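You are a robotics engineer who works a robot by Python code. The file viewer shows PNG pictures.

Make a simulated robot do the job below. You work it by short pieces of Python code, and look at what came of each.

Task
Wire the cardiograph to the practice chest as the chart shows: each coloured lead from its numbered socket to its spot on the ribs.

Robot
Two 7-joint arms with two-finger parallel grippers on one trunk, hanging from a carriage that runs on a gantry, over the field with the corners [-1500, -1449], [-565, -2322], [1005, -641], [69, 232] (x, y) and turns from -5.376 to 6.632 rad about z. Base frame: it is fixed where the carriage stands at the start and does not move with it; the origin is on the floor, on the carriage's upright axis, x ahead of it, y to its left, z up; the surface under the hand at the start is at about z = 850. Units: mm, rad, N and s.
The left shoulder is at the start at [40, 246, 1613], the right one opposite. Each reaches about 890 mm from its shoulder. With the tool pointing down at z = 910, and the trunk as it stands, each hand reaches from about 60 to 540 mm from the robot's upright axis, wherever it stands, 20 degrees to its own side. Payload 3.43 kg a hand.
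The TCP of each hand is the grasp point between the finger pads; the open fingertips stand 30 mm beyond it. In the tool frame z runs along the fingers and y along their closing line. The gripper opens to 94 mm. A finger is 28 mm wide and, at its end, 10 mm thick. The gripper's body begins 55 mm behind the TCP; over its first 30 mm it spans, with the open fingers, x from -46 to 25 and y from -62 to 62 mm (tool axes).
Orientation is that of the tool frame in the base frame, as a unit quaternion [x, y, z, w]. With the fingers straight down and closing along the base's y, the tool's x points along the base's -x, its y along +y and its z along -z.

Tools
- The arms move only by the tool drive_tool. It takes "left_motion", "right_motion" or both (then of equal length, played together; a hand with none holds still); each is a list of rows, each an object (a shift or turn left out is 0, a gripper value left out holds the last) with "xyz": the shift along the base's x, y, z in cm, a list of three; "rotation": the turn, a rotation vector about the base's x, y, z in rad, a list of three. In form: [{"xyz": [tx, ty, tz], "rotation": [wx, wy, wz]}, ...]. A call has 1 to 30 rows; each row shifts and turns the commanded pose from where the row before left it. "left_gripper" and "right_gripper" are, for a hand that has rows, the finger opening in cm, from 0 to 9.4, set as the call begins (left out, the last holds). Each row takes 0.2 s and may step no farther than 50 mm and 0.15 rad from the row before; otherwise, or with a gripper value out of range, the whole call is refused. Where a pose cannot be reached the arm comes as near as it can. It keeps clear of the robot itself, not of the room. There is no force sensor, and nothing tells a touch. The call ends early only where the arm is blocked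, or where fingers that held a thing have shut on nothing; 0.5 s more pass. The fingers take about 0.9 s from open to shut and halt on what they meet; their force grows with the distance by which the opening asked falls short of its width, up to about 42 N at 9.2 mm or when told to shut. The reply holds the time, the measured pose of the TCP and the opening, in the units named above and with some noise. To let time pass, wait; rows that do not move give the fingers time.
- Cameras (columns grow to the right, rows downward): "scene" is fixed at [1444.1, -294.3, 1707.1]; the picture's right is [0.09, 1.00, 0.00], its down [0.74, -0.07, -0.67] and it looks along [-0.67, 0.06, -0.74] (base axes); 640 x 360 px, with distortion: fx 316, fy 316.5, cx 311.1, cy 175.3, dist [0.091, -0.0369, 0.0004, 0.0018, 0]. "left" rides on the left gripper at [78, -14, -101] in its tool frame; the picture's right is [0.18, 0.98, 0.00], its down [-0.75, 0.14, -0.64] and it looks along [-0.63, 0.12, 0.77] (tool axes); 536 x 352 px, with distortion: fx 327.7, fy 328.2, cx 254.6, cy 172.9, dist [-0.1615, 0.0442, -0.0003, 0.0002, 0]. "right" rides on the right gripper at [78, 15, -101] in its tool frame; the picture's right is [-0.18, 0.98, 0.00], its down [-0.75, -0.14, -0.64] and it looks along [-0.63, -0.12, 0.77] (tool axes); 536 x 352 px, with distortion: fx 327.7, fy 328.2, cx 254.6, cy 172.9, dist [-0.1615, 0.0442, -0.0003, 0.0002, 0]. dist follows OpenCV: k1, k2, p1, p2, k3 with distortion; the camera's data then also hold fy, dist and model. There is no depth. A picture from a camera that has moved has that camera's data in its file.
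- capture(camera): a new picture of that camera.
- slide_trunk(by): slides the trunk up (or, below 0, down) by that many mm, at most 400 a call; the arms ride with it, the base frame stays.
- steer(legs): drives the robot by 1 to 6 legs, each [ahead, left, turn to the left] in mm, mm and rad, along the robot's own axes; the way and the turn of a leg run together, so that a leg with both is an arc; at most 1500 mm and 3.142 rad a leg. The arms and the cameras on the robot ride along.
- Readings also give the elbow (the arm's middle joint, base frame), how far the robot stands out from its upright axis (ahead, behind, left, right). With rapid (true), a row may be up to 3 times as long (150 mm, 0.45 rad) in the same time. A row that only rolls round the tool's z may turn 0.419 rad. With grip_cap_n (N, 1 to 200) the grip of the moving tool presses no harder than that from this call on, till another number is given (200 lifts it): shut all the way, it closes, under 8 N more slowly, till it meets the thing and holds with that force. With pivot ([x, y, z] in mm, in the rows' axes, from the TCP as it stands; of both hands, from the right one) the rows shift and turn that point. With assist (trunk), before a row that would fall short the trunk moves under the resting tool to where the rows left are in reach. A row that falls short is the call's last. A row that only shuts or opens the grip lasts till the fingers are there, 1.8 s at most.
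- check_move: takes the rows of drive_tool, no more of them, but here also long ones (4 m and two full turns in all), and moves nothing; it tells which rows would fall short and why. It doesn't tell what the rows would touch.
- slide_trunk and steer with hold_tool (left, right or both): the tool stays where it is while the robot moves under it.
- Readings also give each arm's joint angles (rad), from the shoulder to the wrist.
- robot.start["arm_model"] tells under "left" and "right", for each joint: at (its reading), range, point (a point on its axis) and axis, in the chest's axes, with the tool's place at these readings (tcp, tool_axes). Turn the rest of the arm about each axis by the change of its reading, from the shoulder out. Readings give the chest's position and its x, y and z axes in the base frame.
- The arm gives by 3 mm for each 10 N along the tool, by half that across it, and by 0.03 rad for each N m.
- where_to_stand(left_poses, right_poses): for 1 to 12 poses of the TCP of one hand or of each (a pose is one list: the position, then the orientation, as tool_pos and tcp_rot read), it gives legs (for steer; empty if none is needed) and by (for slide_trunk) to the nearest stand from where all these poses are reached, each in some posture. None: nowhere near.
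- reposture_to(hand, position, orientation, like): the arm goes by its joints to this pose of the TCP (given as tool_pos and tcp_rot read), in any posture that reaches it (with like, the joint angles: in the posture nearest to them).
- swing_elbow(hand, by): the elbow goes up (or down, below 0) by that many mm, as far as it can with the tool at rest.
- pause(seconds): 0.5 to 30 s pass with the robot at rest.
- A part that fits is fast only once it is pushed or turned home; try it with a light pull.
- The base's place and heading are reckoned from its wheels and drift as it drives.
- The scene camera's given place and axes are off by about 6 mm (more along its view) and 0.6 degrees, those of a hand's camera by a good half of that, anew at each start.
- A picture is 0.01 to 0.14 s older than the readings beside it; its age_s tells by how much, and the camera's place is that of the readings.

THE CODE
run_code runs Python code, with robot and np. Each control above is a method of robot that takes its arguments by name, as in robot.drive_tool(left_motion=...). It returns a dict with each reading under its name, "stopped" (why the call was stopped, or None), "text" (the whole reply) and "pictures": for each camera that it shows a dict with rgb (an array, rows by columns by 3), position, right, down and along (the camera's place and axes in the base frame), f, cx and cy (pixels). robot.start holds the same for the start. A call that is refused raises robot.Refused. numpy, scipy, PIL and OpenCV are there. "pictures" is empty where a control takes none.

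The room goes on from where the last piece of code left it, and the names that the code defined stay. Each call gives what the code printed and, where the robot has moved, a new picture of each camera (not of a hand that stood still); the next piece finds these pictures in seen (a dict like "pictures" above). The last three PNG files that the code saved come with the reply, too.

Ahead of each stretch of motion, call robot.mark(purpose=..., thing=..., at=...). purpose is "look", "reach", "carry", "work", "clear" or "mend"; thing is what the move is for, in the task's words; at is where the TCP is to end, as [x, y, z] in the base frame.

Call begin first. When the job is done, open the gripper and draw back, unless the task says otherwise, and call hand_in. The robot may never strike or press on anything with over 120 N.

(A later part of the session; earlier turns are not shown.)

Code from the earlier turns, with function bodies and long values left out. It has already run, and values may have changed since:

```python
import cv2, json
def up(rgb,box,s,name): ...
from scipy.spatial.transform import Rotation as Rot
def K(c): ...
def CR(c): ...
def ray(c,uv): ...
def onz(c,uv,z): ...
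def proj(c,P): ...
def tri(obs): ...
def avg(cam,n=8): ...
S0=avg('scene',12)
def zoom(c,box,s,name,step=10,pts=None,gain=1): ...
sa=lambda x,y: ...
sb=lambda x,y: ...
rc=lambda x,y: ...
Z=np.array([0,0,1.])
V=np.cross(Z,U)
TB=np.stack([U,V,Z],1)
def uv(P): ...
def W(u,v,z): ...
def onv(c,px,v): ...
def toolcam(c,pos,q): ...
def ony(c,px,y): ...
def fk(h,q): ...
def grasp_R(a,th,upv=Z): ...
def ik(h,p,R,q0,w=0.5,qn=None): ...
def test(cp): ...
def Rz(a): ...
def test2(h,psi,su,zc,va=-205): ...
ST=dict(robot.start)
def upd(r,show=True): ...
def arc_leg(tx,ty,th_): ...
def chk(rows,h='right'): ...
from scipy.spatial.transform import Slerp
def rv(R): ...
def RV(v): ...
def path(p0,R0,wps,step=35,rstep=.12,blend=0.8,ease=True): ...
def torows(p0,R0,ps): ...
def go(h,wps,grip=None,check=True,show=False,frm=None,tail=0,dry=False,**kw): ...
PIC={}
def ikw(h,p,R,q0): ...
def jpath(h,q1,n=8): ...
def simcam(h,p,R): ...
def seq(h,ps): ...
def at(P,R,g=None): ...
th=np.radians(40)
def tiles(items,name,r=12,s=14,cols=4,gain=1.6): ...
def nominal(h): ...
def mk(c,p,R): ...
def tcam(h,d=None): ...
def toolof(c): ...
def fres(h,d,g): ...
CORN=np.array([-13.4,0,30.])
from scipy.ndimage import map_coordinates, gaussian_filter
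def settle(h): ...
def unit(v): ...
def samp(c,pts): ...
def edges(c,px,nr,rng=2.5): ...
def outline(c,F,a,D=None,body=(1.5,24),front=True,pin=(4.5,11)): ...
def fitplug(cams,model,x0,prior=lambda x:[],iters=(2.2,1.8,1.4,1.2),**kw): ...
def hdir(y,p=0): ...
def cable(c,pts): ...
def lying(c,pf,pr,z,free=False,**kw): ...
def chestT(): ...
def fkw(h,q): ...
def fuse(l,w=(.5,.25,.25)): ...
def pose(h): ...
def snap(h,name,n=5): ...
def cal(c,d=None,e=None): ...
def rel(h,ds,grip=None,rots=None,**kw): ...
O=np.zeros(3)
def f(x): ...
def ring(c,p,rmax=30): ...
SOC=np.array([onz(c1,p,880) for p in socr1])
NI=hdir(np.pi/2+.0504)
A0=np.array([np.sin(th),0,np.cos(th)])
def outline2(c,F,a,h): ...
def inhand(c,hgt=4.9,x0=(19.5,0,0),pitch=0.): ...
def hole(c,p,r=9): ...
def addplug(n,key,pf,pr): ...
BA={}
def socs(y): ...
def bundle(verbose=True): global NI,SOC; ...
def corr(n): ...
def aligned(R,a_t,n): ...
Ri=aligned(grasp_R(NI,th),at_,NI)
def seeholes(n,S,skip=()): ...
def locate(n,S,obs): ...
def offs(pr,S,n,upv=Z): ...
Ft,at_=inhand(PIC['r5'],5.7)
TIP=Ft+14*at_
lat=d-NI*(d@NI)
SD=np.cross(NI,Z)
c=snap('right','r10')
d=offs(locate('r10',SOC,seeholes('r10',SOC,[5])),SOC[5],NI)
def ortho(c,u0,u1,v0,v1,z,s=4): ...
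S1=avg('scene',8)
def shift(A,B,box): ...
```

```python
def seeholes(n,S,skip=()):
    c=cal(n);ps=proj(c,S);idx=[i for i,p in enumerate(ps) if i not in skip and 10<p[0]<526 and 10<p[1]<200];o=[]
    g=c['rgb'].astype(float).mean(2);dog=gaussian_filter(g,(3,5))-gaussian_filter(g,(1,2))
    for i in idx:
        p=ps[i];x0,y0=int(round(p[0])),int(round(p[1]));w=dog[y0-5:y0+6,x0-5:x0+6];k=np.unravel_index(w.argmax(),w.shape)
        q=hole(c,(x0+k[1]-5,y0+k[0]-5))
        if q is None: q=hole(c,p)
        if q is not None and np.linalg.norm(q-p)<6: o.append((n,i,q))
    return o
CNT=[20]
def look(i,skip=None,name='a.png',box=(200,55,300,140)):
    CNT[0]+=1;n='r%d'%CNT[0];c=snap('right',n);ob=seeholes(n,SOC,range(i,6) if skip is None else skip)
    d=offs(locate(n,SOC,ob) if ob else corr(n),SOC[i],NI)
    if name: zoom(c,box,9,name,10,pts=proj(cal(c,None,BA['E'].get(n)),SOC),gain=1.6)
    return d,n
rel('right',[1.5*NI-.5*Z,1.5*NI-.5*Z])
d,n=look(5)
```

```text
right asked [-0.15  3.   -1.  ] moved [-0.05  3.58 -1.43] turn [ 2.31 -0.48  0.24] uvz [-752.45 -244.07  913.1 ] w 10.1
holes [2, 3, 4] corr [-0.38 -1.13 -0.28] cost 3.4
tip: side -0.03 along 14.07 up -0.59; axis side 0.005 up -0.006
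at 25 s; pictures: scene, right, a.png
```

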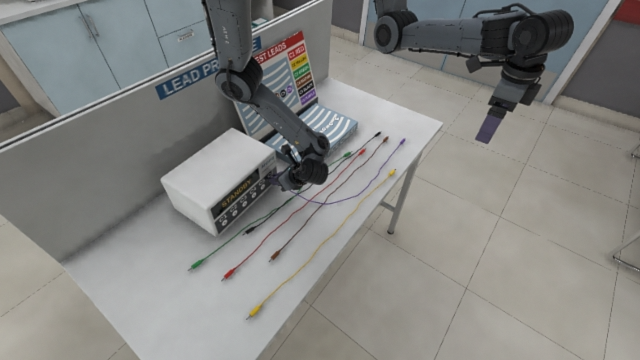

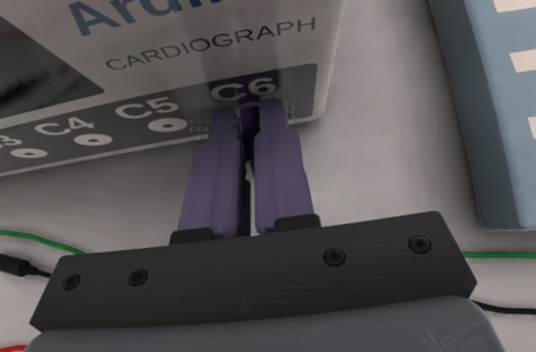

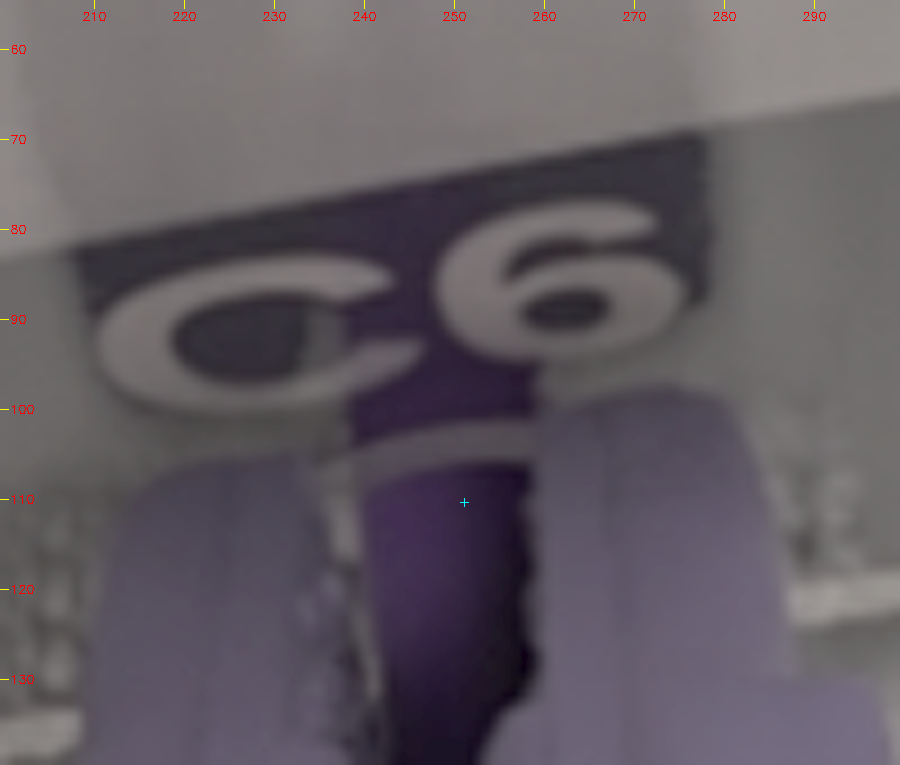

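```python
rel('right',[-5*NI+1.1*Z,-4.3*NI+1.1*Z])
d,n=look(5)
```

```text
right asked [ 0.46 -9.29  2.2 ] moved [-0.05 -1.3   0.06] turn [2.58 1.44 3.59] uvz [-752.5  -245.37  913.17] w 10.1
holes [2, 3, 4] corr [-0.17  0.09 -0.41] cost 0.9
tip: side 0.00 along 14.05 up -0.53; axis side 0.003 up -0.003
at 26 s; pictures: scene, a.png
```

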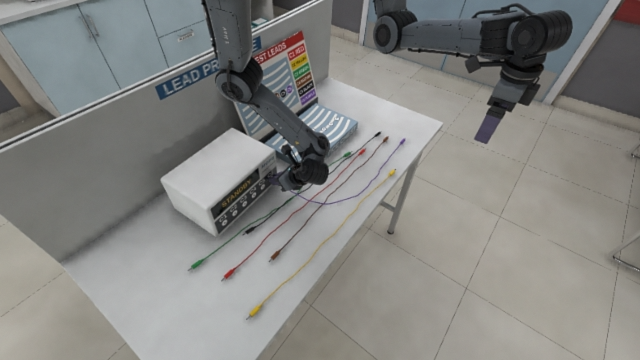

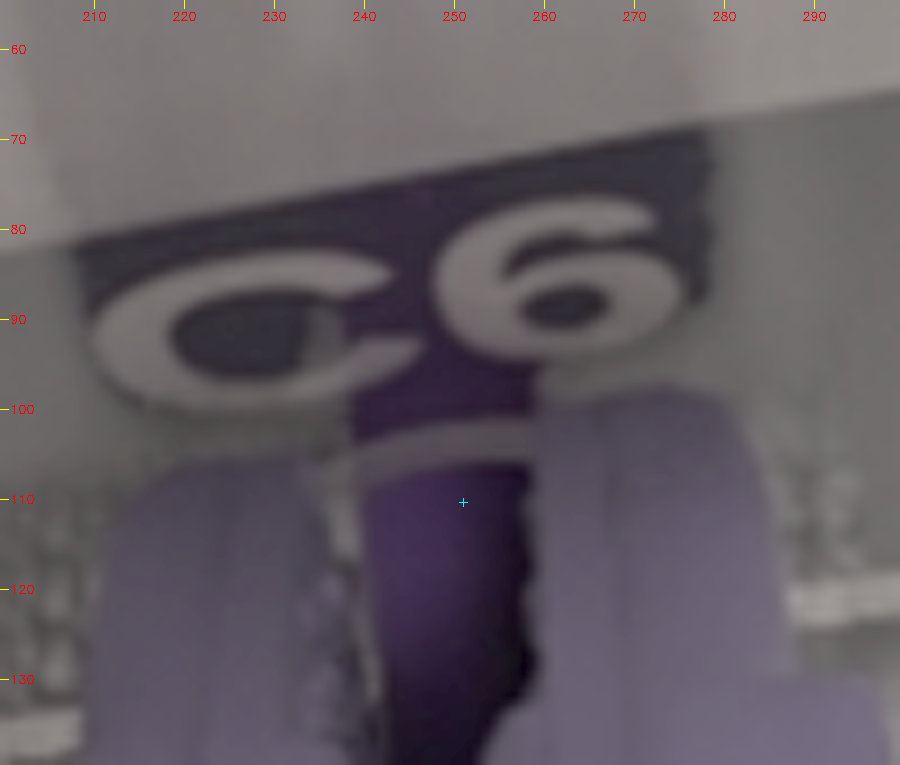

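```python
c1=cal('r1',None,BA['E']['r1'])
x,e=lying(c1,(410.7,71.8),(409.3,99),856.2,body=(1.5,20));print('black',x,e)
def mark(purpose,thing,p): robot.mark(purpose=purpose,thing=thing,at=[float(x) for x in p])
def grasp_pose(x,dyaw=0.,side=0.,back=19.5,zc=850.5):
    a=hdir(x[2]);Rg=grasp_R(hdir(x[2]+dyaw),th);C=W(x[0],x[1],zc)-back*a+side*V
    return at(C,Rg,CORN)
def hover(g,b=22,u=30): 
    a=g[1]@A0;return (g[0]-b*a+u*Z,g[1])
gk=grasp_pose(x,-.27);hv=hover(gk)
p,R=pose('right');w1=(p-10*NI+16*Z,R,14)
mid=((w1[0]+hv[0])/2-30*V+8*Z,Slerp([0,1],Rot.from_matrix([R,hv[1]]))(.4).as_matrix())
go('right',[w1,mid,hv],dry=True)
mark('clear','purple lead in socket C6',w1[0])
rel('right',[O],grip=21)
d,n=look(5,name='b.png')
mark('reach','black lead, cardiograph end',gk[0])
go('right',[w1,mid,hv],rstep=.13)
c=snap('right','k1');zoom(c,(0,0,536,352),2.5,'a.png',20,pts=outline(cal(c),W(x[0],x[1],856.2),hdir(x[2]))[0])
zoom(avg('scene',4),(150,110,420,330),5,'c.png',20)
```

```text
black [-946.64 -281.87    2.91] 0.22448673026203617
11 every row is in reach
right asked [0. 0. 0.] moved [ 0.73 -1.4   0.18] turn [ 3.81 -6.68 -1.08] uvz [-751.76 -246.76  913.35] w 20.7
holes [2, 3, 4] corr [-0.21  0.03  0.15] cost 0.4
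tip: side 0.77 along 12.65 up 0.39; axis side 0.003 up 0.000
right 11 rows; uvz [-895.12 -303.12  910.78] err [0.57 0.53 0.73] rot err mrad [-3.01 -0.88 -3.86] w 20.7 q [-0.22, 0.438, -0.784, 1.288, -0.421, -1.682, 0.199] elbow [-947. -219. 1301.] chest z 1613.0
at 31 s; pictures: scene, right, b.png, a.png, c.png
```

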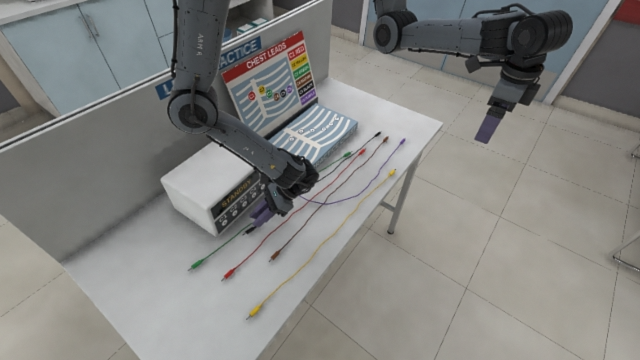

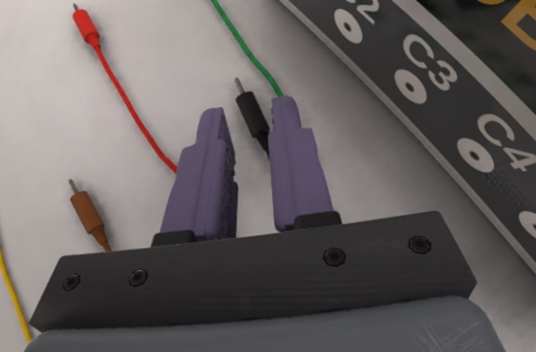

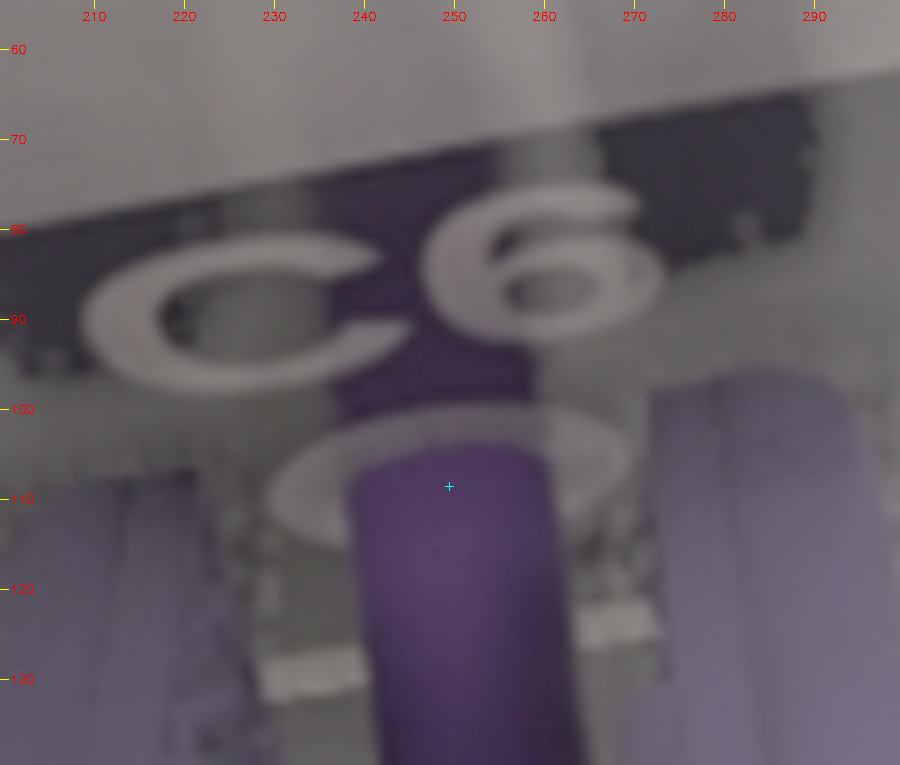

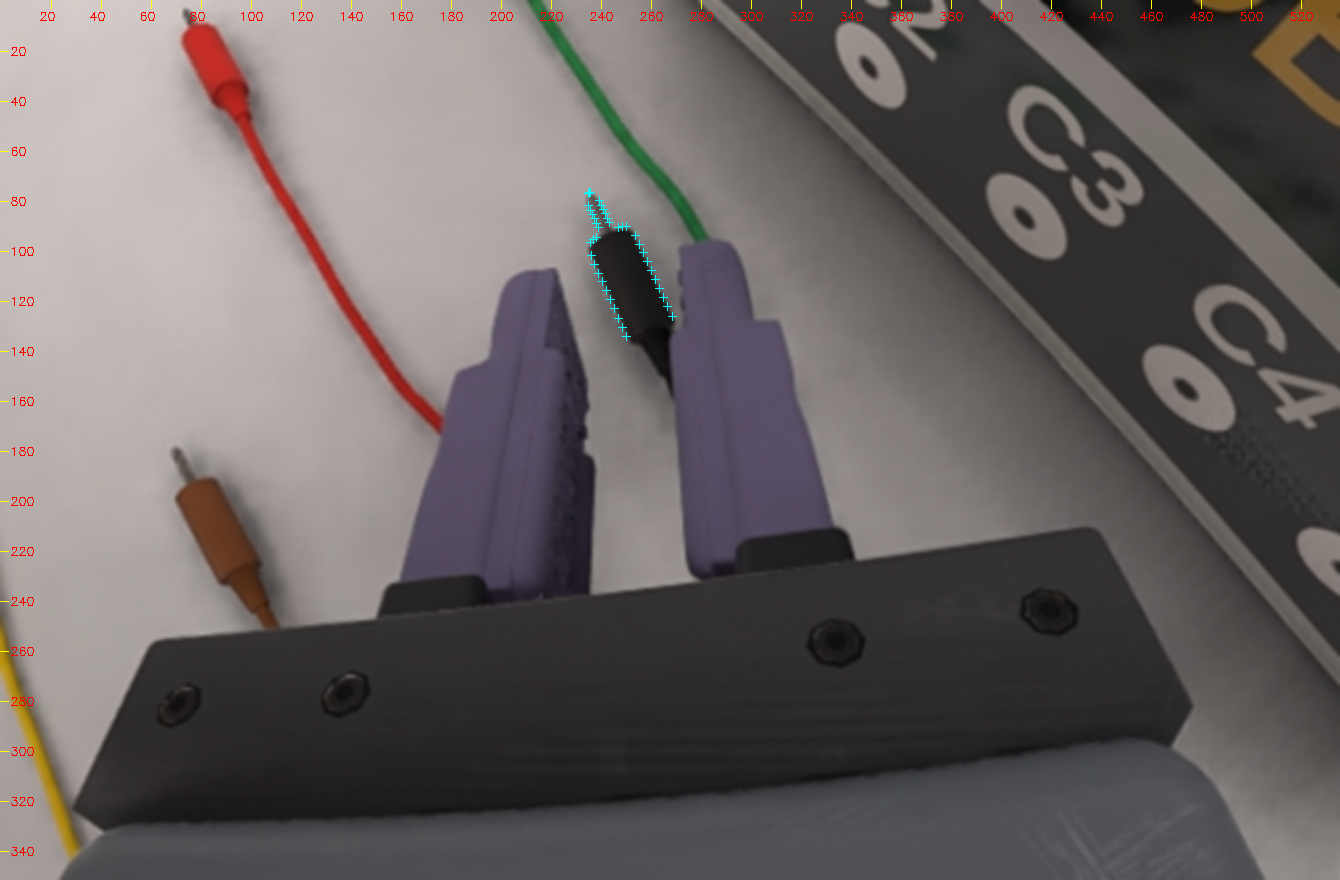

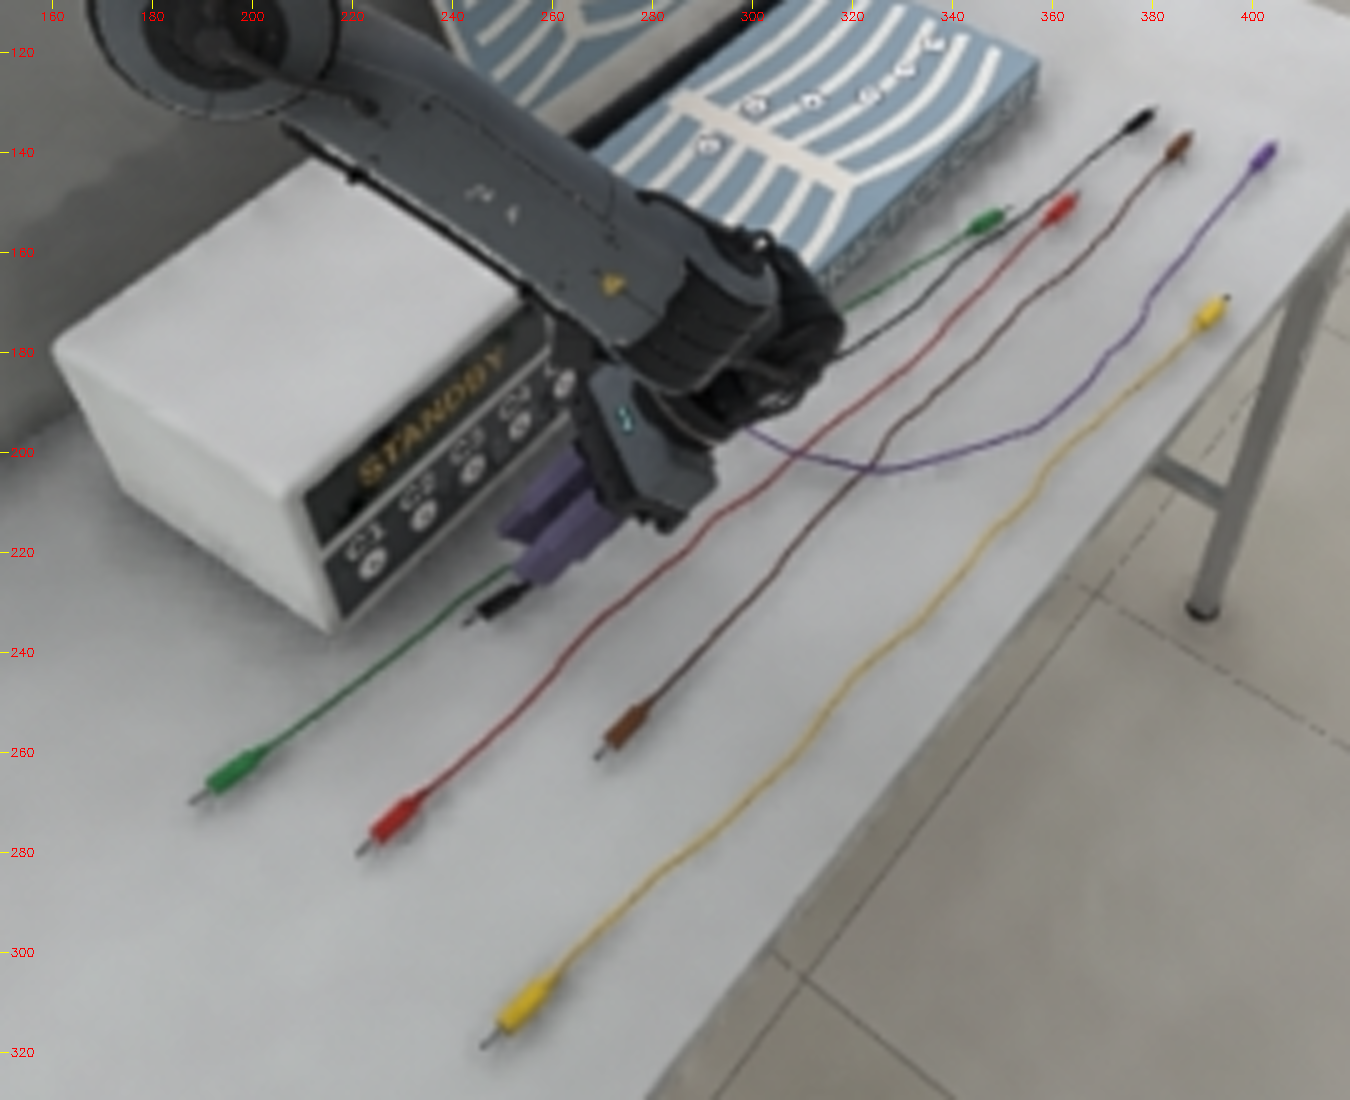

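```python
CMD={h:pose(h) for h in('right','left')};HIST={'right':[],'left':[]}
def track(h,rows):
    p,R=CMD[h]
    for r_ in rows: p=p+10*np.array(r_.get('xyz',O));R=RV(np.array(r_.get('rotation',O),float))@R
    CMD[h]=(p,R)
def cmdest(h):
    p,R=CMD[h]
    if not HIST[h]: return p,R
    m=np.mean(HIST[h][-12:],0);return p+m[:3],R@RV(m[3:])
def go(h,wps,grip=None,check=True,frm=None,tail=0,dry=False,free=True,**kw):
    p0,R0_=frm if frm is not None else cmdest(h)
    rows=torows(p0,R0_,path(p0,R0_,wps,**kw))+[{'xyz':[0,0,0]}]*tail
    assert len(rows)<=30,len(rows)
    if check or dry:
        t=chk(rows,h)
        if dry: print(len(rows),t);return 'every row' in t
        if 'every row' not in t: raise RuntimeError(t)
    a={h+'_motion':rows}
    if grip is not None: a[h+'_gripper']=grip/10
    r=upd(robot.drive_tool(**a),False);track(h,rows);p,R=pose(h)
    if r['stopped'] or 'out of reach' in r['text']:
        print(r['text']);CMD[h]=(p,R);HIST[h].clear();raise RuntimeError('stopped')
    if free: HIST[h].append(np.r_[p-CMD[h][0],rv(CMD[h][1].T@R)])
    print(h,len(rows),'rows; uvz',uv(p),'err',uv(p-wps[-1][0]),'rot err',1000*uv(rv(R@wps[-1][1].T)),'w',ST[h+'_width'],'q',ST[h+'_joint angles'],'elbow',uv(ST[h+'_elbow']).round(),'t',ST['time_s'])
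    return r
def rel(h,ds,grip=None,rots=None,**kw):
    rows=[{'xyz':[float(x)/10 for x in d]} for d in ds]
    if rots is not None:
        for r_,w in zip(rows,rots): r_['rotation']=[float(x) for x in w]
    a={h+'_motion':rows,**kw}
    if grip is not None: a[h+'_gripper']=grip/10
    p0,R0_=pose(h);r=upd(robot.drive_tool(**a),False);track(h,rows);p,R=pose(h)
    print(h,'asked',uv(np.sum(ds,0)),'moved',uv(p-p0),'turn',1e3*uv(rv(R@R0_.T)),'lag',uv(p-cmdest(h)[0]),'w',ST[h+'_width'])
    if r['stopped'] or 'out of reach' in r['text']:
        print(r['text']);CMD[h]=(p,R);HIST[h].clear();raise RuntimeError('stopped')
    return r
ZP=856.2
def refit(n,x,**kw):
    c=cal(n);m=lambda x:(W(x[0],x[1],ZP),hdir(x[2]));kw.setdefault('body',(1.5,17));best=None
    for du in np.arange(-3,3.1,.75):
        for dv in np.arange(-3,3.1,.75):
            y=np.array(x[:3])+[du,dv,0];p,nr=outline(c,*m(y),**kw);g=np.minimum(np.linalg.norm(samp(c,p+nr)-samp(c,p-nr),axis=1),80);sc=g.sum()+2*g[-10:].sum()
            if best is None or sc>best[0]: best=(sc,y)
    y,e=fitplug([c],m,best[1],**kw);print('plug',y,'rms',round(e,2));return y
x=refit('k1',x)
gk=grasp_pose(x,-.04,side=-1.8,zc=850.9)
mark('reach','black lead, cardiograph end',gk[0])
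go('right',[(gk[0]+13*Z-3*gk[1]@A0,gk[1],14),(gk[0],gk[1],7)],free=False)
c=snap('right','k2');print('corner',uv(c['tp']+c['tR']@CORN))
zoom(c,(190,60,320,180),6,'a.png',10,gain=1.6)
```

```text
plug [-946.16 -282.09    2.92] rms 0.21
right 5 rows; uvz [-914.62 -292.3   880.19] err [-1.39 -0.54 -0.26] rot err [-2.92  1.97 -2.65] w 20.7 q [-0.073, 0.485, -1.15, 1.152, -0.398, -1.543, 0.25] elbow [-958. -256. 1300.] t 32.7
corner [-928.57 -288.69  850.66]
at 33 s; pictures: scene, right, a.png
```

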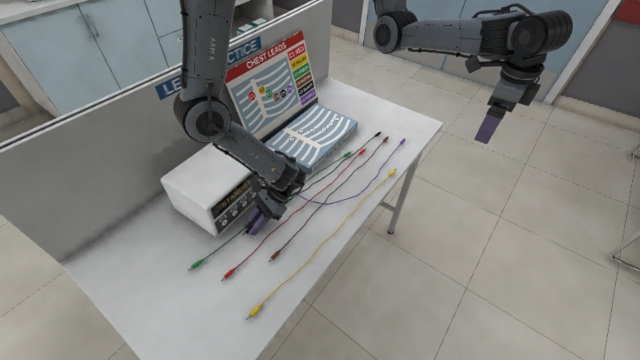

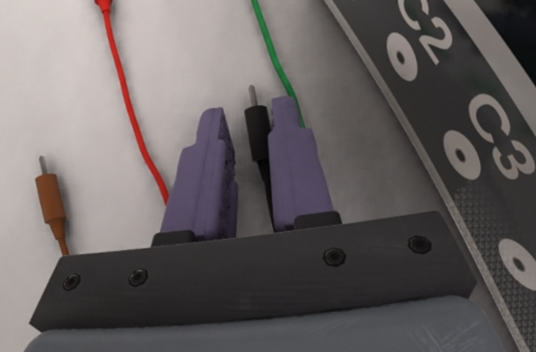

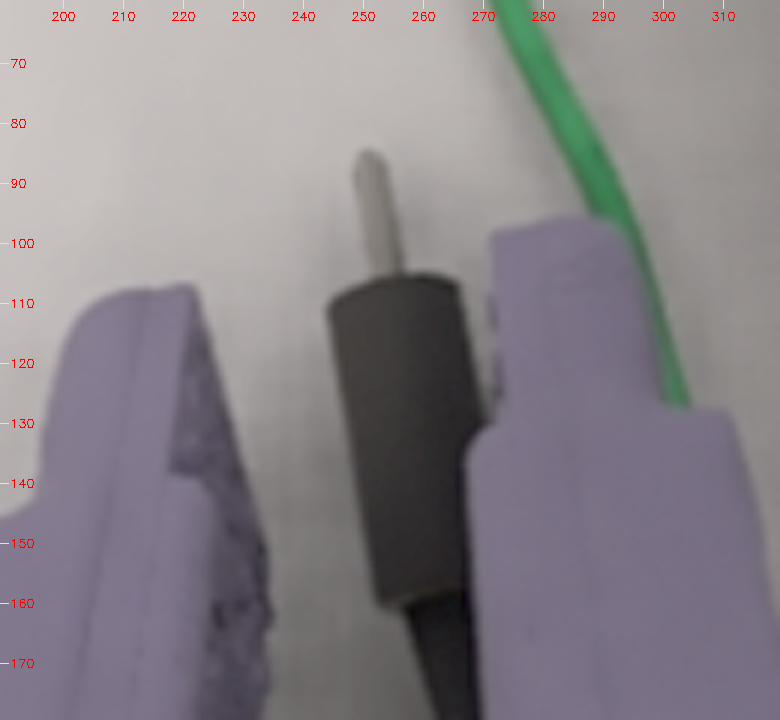

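```python
UPB=-.5
def grip_close(h,n):
    global Ft,at_,TIP
    rel(h,[O],grip=0);c=snap(h,n);zc=(c['tp']+c['tR']@CORN)[2];print('corner z',round(zc,2))
    hg=ZP-max(zc,850.3);Ft,at_=inhand(c,hg,pitch=-float((c['tR']@A0)[2]));TIP=Ft+14*at_
    zoom(c,(205,70,295,150),7,'b.png',10,pts=outline2(tcam(h),Ft,at_,h)[0],gain=1.6)
    assert 9<ST[h+'_width']<11.5
def carry_soc(i,thing,lift=36,via=()):
    global Ri
    Ri=aligned(grasp_R(NI,th),at_,NI);p,R=cmdest('right');S=SOC[i]+UPB*Z
    mark('carry',thing,at(S,Ri,Ft)[0])
    go('right',[(p+lift*Z,R,20),*via,at(S-30*NI,Ri,TIP),(*at(S-5*NI,Ri,TIP),11)],rstep=.135)
    return look(i,range(i+1,6))
grip_close('right','k3')
d,n=carry_soc(4,'black lead to socket C5')
```

```text
right asked [0. 0. 0.] moved [ 0.6  -0.26  0.05] turn [-0.95 -1.94  0.4 ] lag [-0.79 -0.8  -0.21] w 10.6
corner z 850.67
in hand [19.63  0.22 -0.  ] rms 0.16 tip px [247.66  83.83]
right 15 rows; uvz [-797.69 -267.87  911.72] err [-1.92 -0.56 -1.11] rot err [ 4.58 -0.91 -0.87] w 10.6 q [-0.401, -0.024, -0.014, 1.271, -0.166, -1.749, 0.173] elbow [-819. -159. 1288.] t 37.3
holes [1, 2, 3, 4] corr [ 0.42 -0.04 -0.02] cost 1.3
tip: side -1.40 along -5.41 up -1.41; axis side 0.002 up 0.005
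at 37 s; pictures: scene, right, b.png, a.png
```

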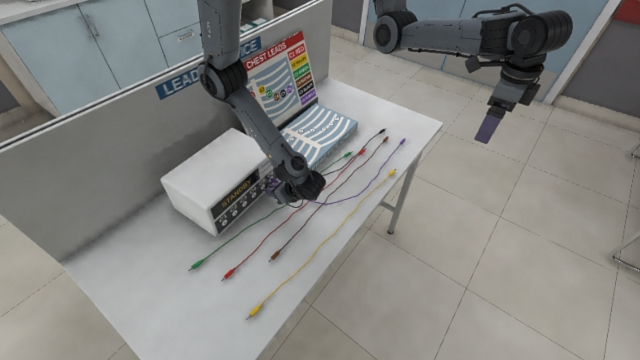

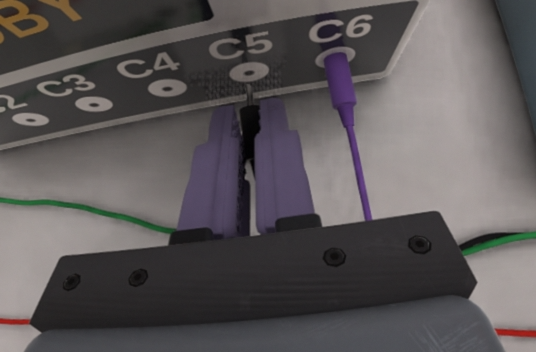

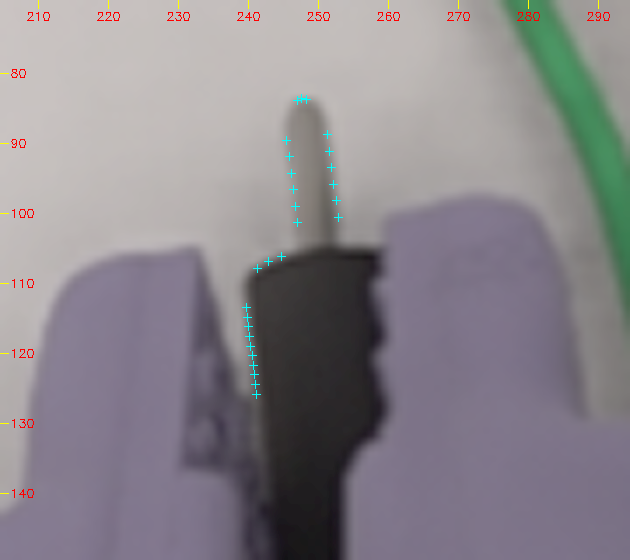

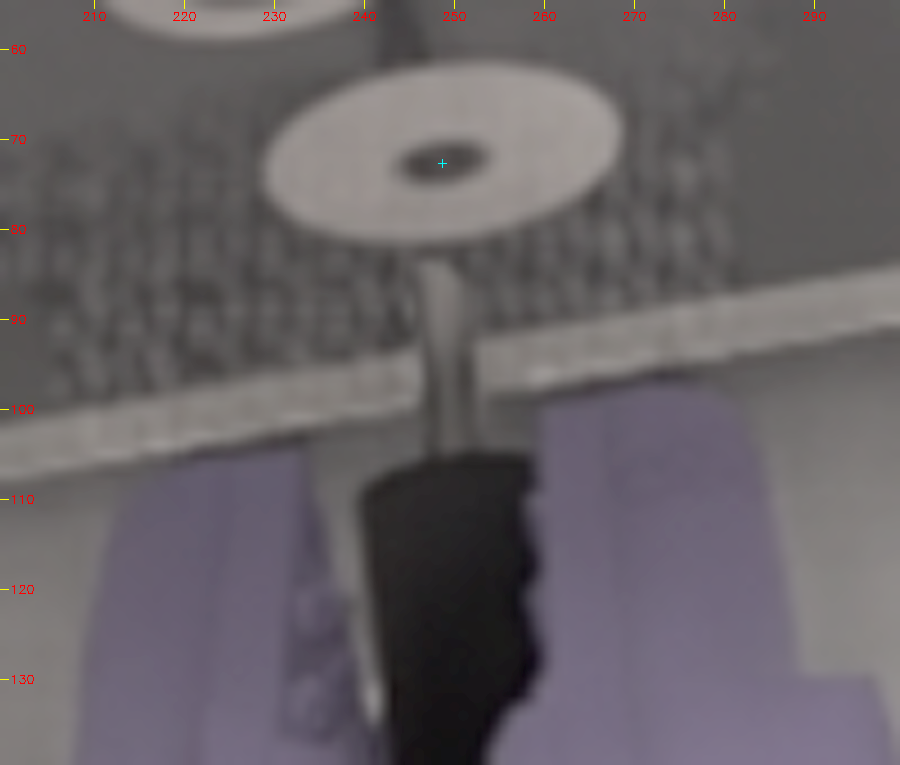

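```python
def enter(i,d,thing):
    mark('work',thing,at(SOC[i],Ri,Ft)[0])
    al=d@NI;lat=d-NI*al-UPB*Z
    rel('right',[-lat+(-al-2.5)*NI,3*NI,3.5*NI])
    return look(i,name='b.png')
def press(i,d,over=4.):
    rem=14-d@NI
    rel('right',[rem/2*NI,rem/2*NI-.3*Z,over*(NI-.2*Z)])
    return look(i)
d,n=enter(4,d,'black lead into socket C5')
if d@NI>2.3: d,n=press(4,d)
```

```text
right asked [0.93 9.47 0.91] moved [1.41 8.02 1.8 ] turn [-0.99  0.34 -0.1 ] lag [ 0.48 -1.45  0.89] w 10.6
holes [1, 2, 3] corr [ 0.44 -0.92 -0.31] cost 2.6
tip: side 0.31 along 1.62 up 0.04; axis side 0.001 up 0.003
at 38 s; pictures: scene, right, b.png
```

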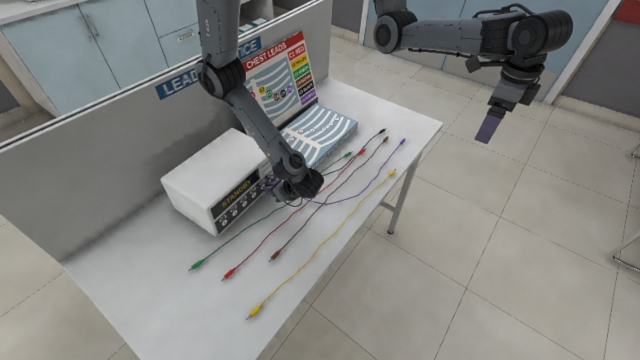

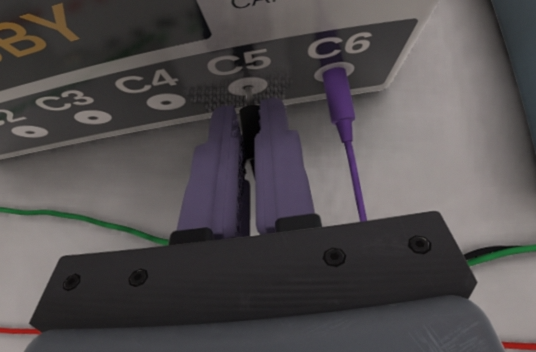

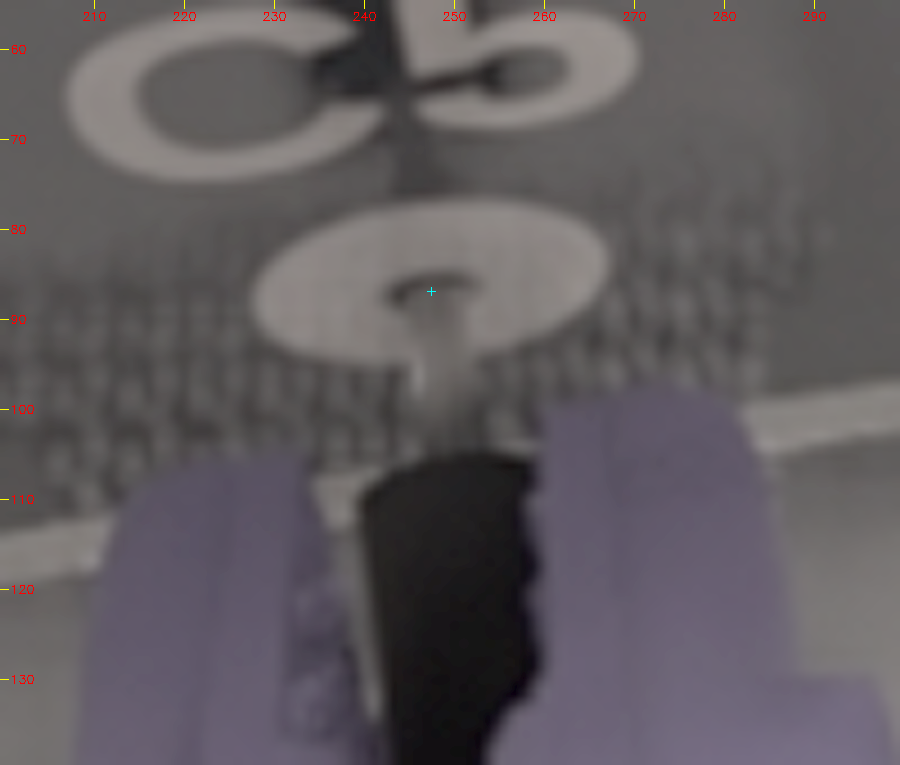

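```python
SD=np.cross(NI,Z)
rel('right',[1*NI-1.2*Z-.4*SD,3*NI-.2*Z])
d,n=look(4,name='b.png')
if d@NI>3.5: d,n=press(4,d)
```

```text
right asked [-0.6   3.98 -1.4 ] moved [-0.5   4.34 -0.58] turn [ 3.92 -0.24 -0.92] lag [ 0.57 -1.09  1.71] w 10.6
holes [1, 2, 3] corr [ 0.4  -0.9  -0.42] cost 3.3
tip: side 0.07 along 6.09 up -0.46; axis side 0.002 up 0.007
right asked [-0.59 11.89 -1.1 ] moved [0.26 4.08 0.46] turn [-14.48  -1.73   0.43] lag [ 1.42 -8.9   3.27] w 10.6
holes [1, 2, 3] corr [ 0.04 -0.79 -0.58] cost 2.6
tip: side 0.19 along 9.93 up -0.86; axis side 0.002 up -0.007
at 40 s; pictures: scene, right, b.png, a.png
```

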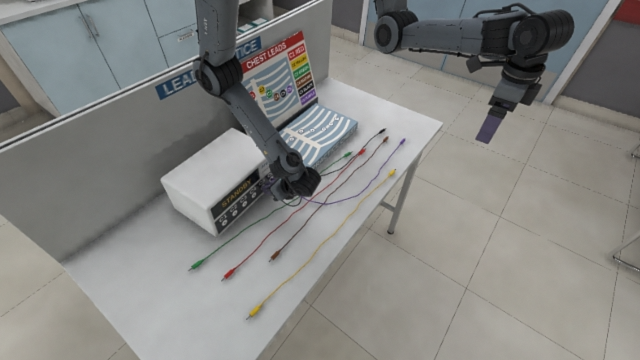

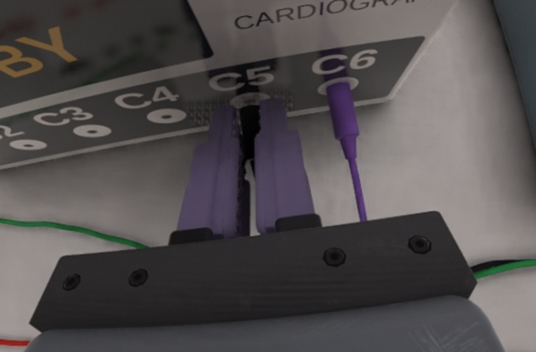

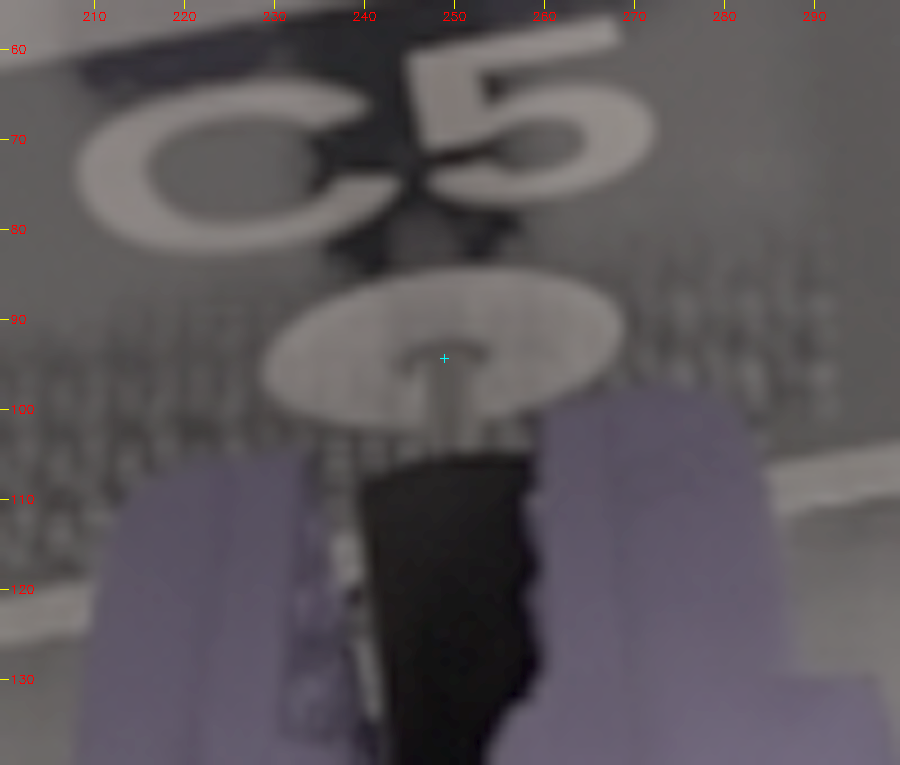

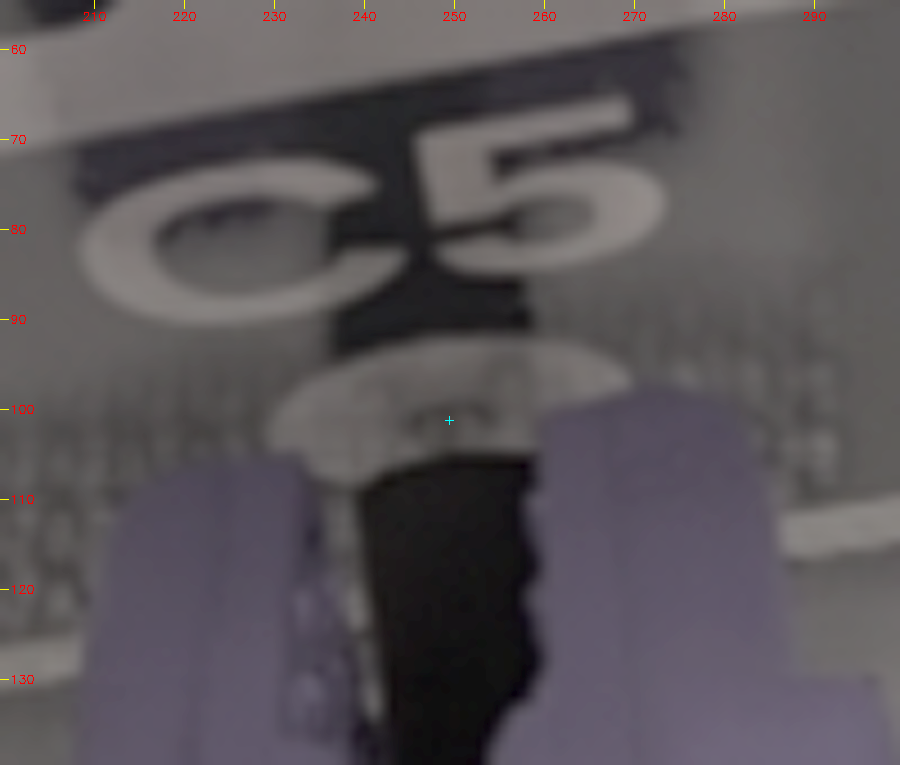

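```python
rel('right',[1.5*NI-.4*Z,1.5*NI-.4*Z])
d,n=look(4)
```

```text
right asked [-0.15  3.   -0.8 ] moved [-0.26  2.99  0.05] turn [-1.03 -1.23 -1.57] lag [ 1.32 -8.9   4.12] w 10.6
holes [1, 2, 3] corr [ 0.14 -0.68 -0.73] cost 2.7
tip: side 0.27 along 13.01 up -1.02; axis side 0.003 up -0.009
at 41 s; pictures: scene, a.png
```

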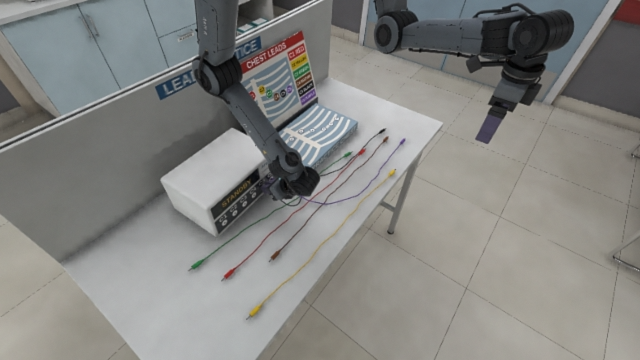

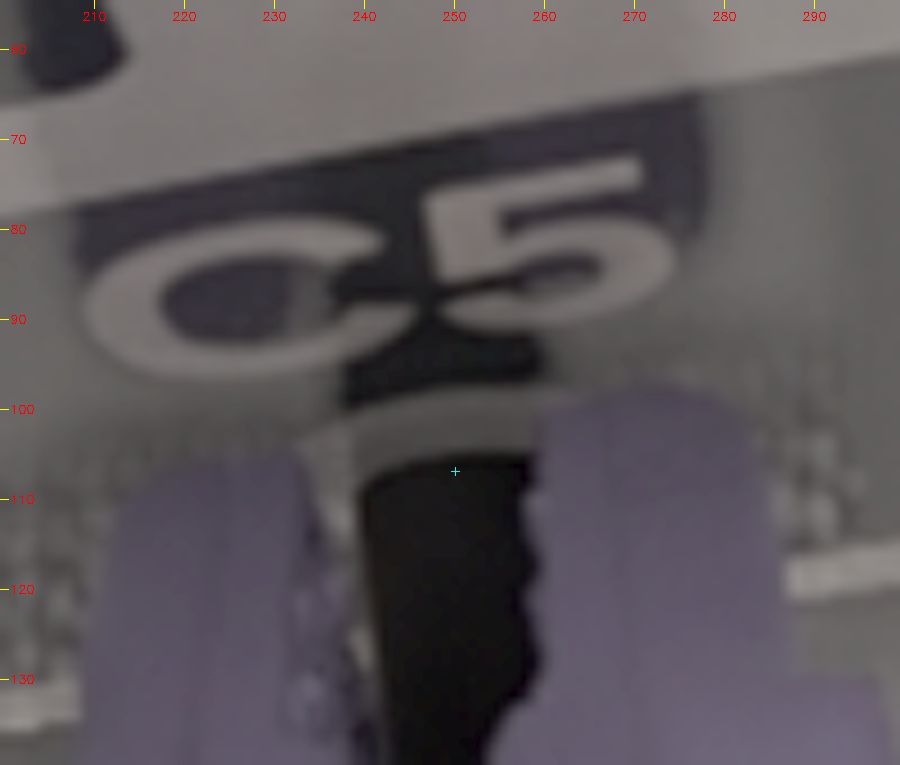

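```python
rel('right',[2.5*NI-.3*Z])
d,n=look(4)
```

```text
right asked [-0.12  2.5  -0.3 ] moved [-0.23  1.41  0.14] turn [-0.43  1.77  1.45] lag [ 1.21 -9.99  4.56] w 10.6
holes [1, 2, 3] corr [ 0.36 -1.22 -1.03] cost 5.8
tip: side 0.20 along 13.87 up -1.20; axis side 0.002 up -0.009
at 41 s; pictures: scene, a.png
```

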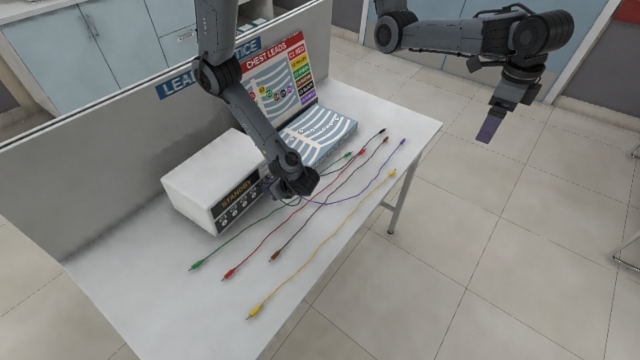

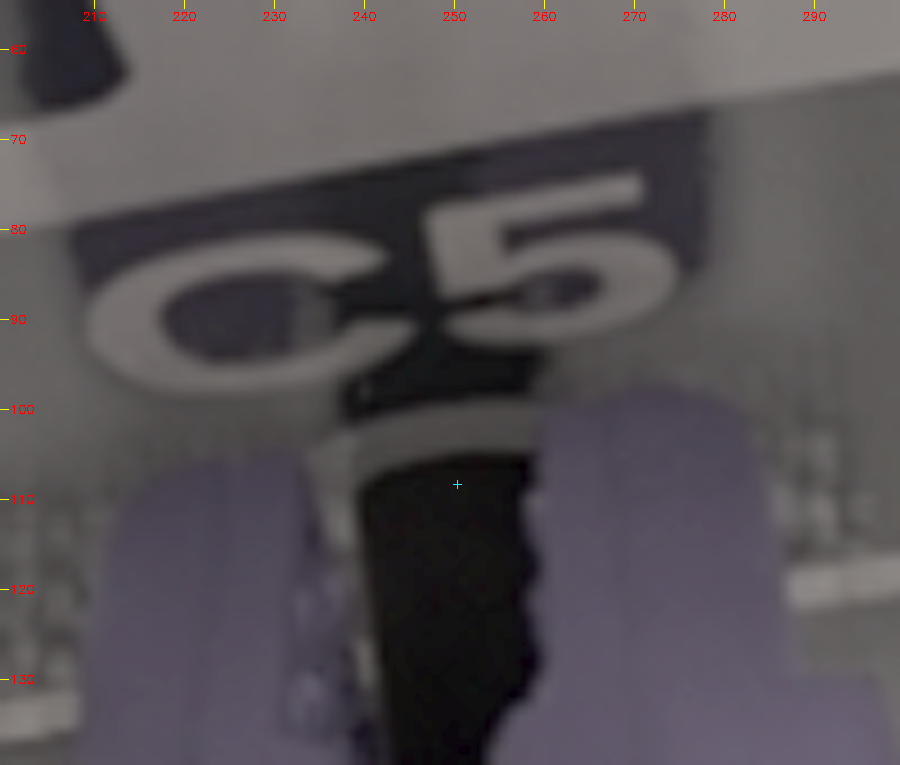

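```python
rel('right',[1*NI+1.2*Z])
d,n=look(4,name='b.png')
def pulltest(i,amount=2.3):
    lag=pose('right')[0]-cmdest('right')[0]
    dv=lag-(amount+1.0)*NI-.7*Z
    rel('right',[dv*.6,dv*.4]);return look(i)
d,n=pulltest(4)
```

```text
right asked [-0.05  1.    1.2 ] moved [ 0.31 -0.18  0.14] turn [-5.57 -0.9   0.95] lag [  1.57 -11.16   3.5 ] w 10.6
holes [1, 2, 3] corr [ 0.07 -0.85 -0.86] cost 3.8
tip: side 0.22 along 13.93 up -1.16; axis side 0.001 up -0.015
right asked [  1.74 -14.46   2.8 ] moved [ 0.62 -1.14 -0.39] turn [13.07  2.92  1.52] lag [0.45 2.15 0.31] w 10.6
holes [1, 2, 3] corr [-0.3  -0.06 -0.31] cost 1.0
tip: side 0.32 along 13.89 up -0.35; axis side -0.000 up -0.001
at 42 s; pictures: scene, b.png, a.png
```

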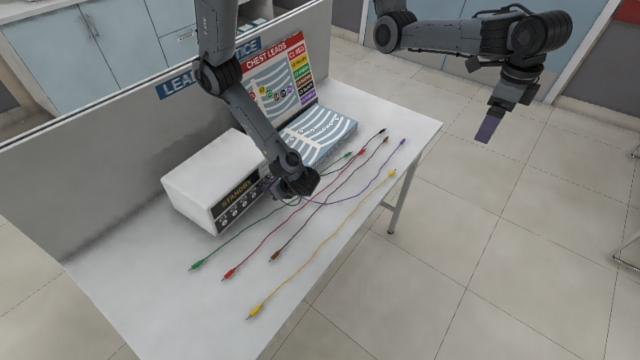

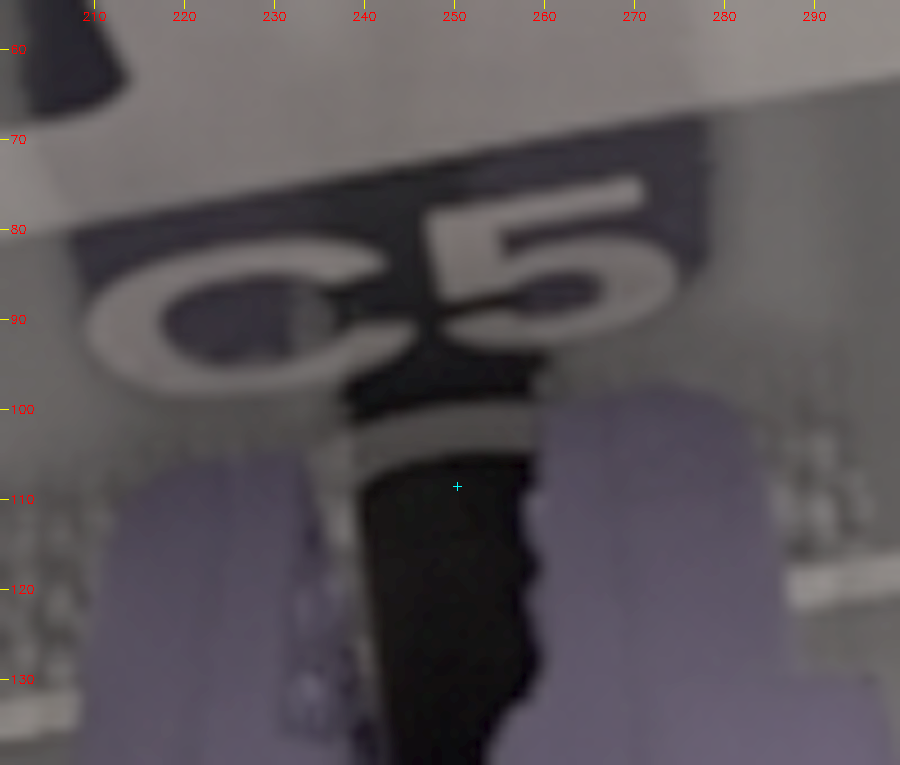

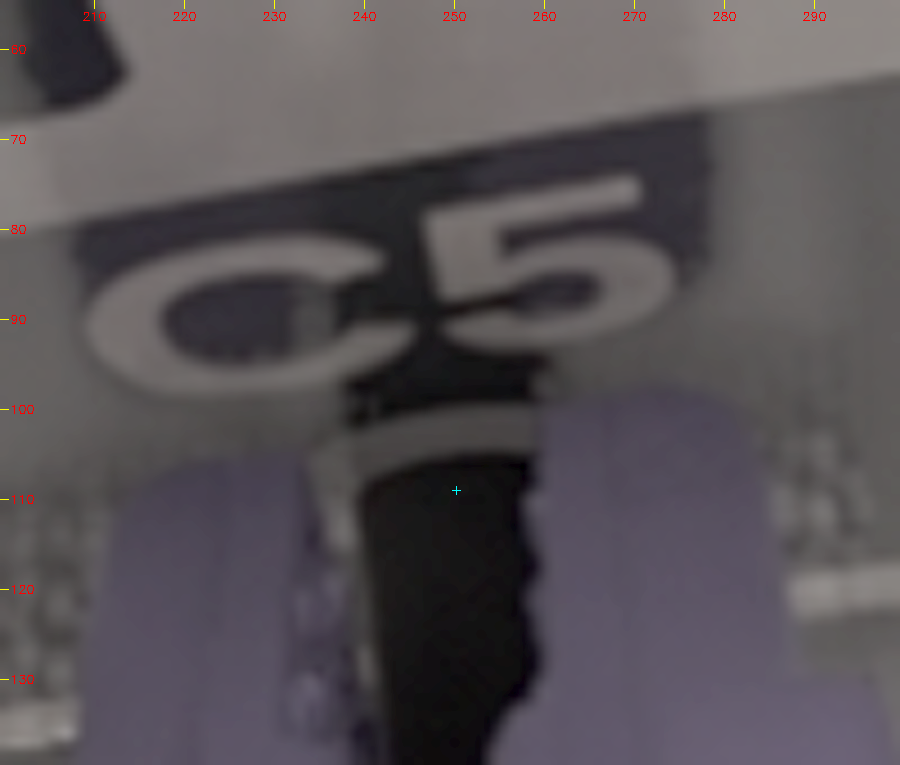

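```python
ck=cal('k1')
xb,e=lying(ck,(78,196),(96,230),ZP,body=(1.5,20));print('brown',xb,e)
xr,e=lying(ck,(79,14),(92,38),ZP,body=(1.5,20),pin=(8,11));print('red',xr,e)
def release_and_reach(i,thing,x,nxt,name,dyaw=0.,op=21,via=()):
    g=grasp_pose(x,dyaw,zc=850.9);hv=hover(g)
    p,R=pose('right');w1=(p-10*NI+16*Z,R,14)
    R1=RV(-.08*np.cross(NI,Z))@R
    for w in (w1,(w1[0],R1,14)):
        wps=[w,*via,hv]
        if go('right',wps,dry=True,rstep=.135): break
    else: raise RuntimeError('no way')
    mark('clear',thing,w1[0]);rel('right',[O],grip=op);look(i,name='b.png')
    mark('reach',nxt,g[0]);go('right',wps,rstep=.135)
    c=snap('right',name);zoom(c,(0,0,536,352),2,'a.png',20,pts=outline(cal(c),W(x[0],x[1],ZP),hdir(x[2]))[0])
    zoom(avg('scene',4),(150,110,420,330),4,'c.png',20)
release_and_reach(4,'black lead in socket C5',xb,'brown lead, cardiograph end','b1')
```

```text
brown [-961.41 -405.12    3.14] 0.17320442154983698
red [-1081.76  -340.11     3.09] 0.20347281059564967
14 every row is in reach
right asked [0. 0. 0.] moved [-0.29 -1.32  1.55] turn [-2.63  0.79  1.22] lag [0.17 0.84 1.87] w 20.5
holes [1, 2, 3] corr [-0.04 -0.27 -0.57] cost 1.5
tip: side 0.14 along 12.31 up 0.81; axis side -0.002 up -0.004
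right 14 rows; uvz [-904.85 -404.02  912.34] err [0.7  1.03 1.89] rot err [ 1.62 -1.7   5.56] w 20.5 q [0.127, 0.513, -1.25, 1.225, -0.602, -1.606, 0.215] elbow [-961. -316. 1306.] t 46.4
at 46 s; pictures: scene, right, b.png, a.png, c.png
```

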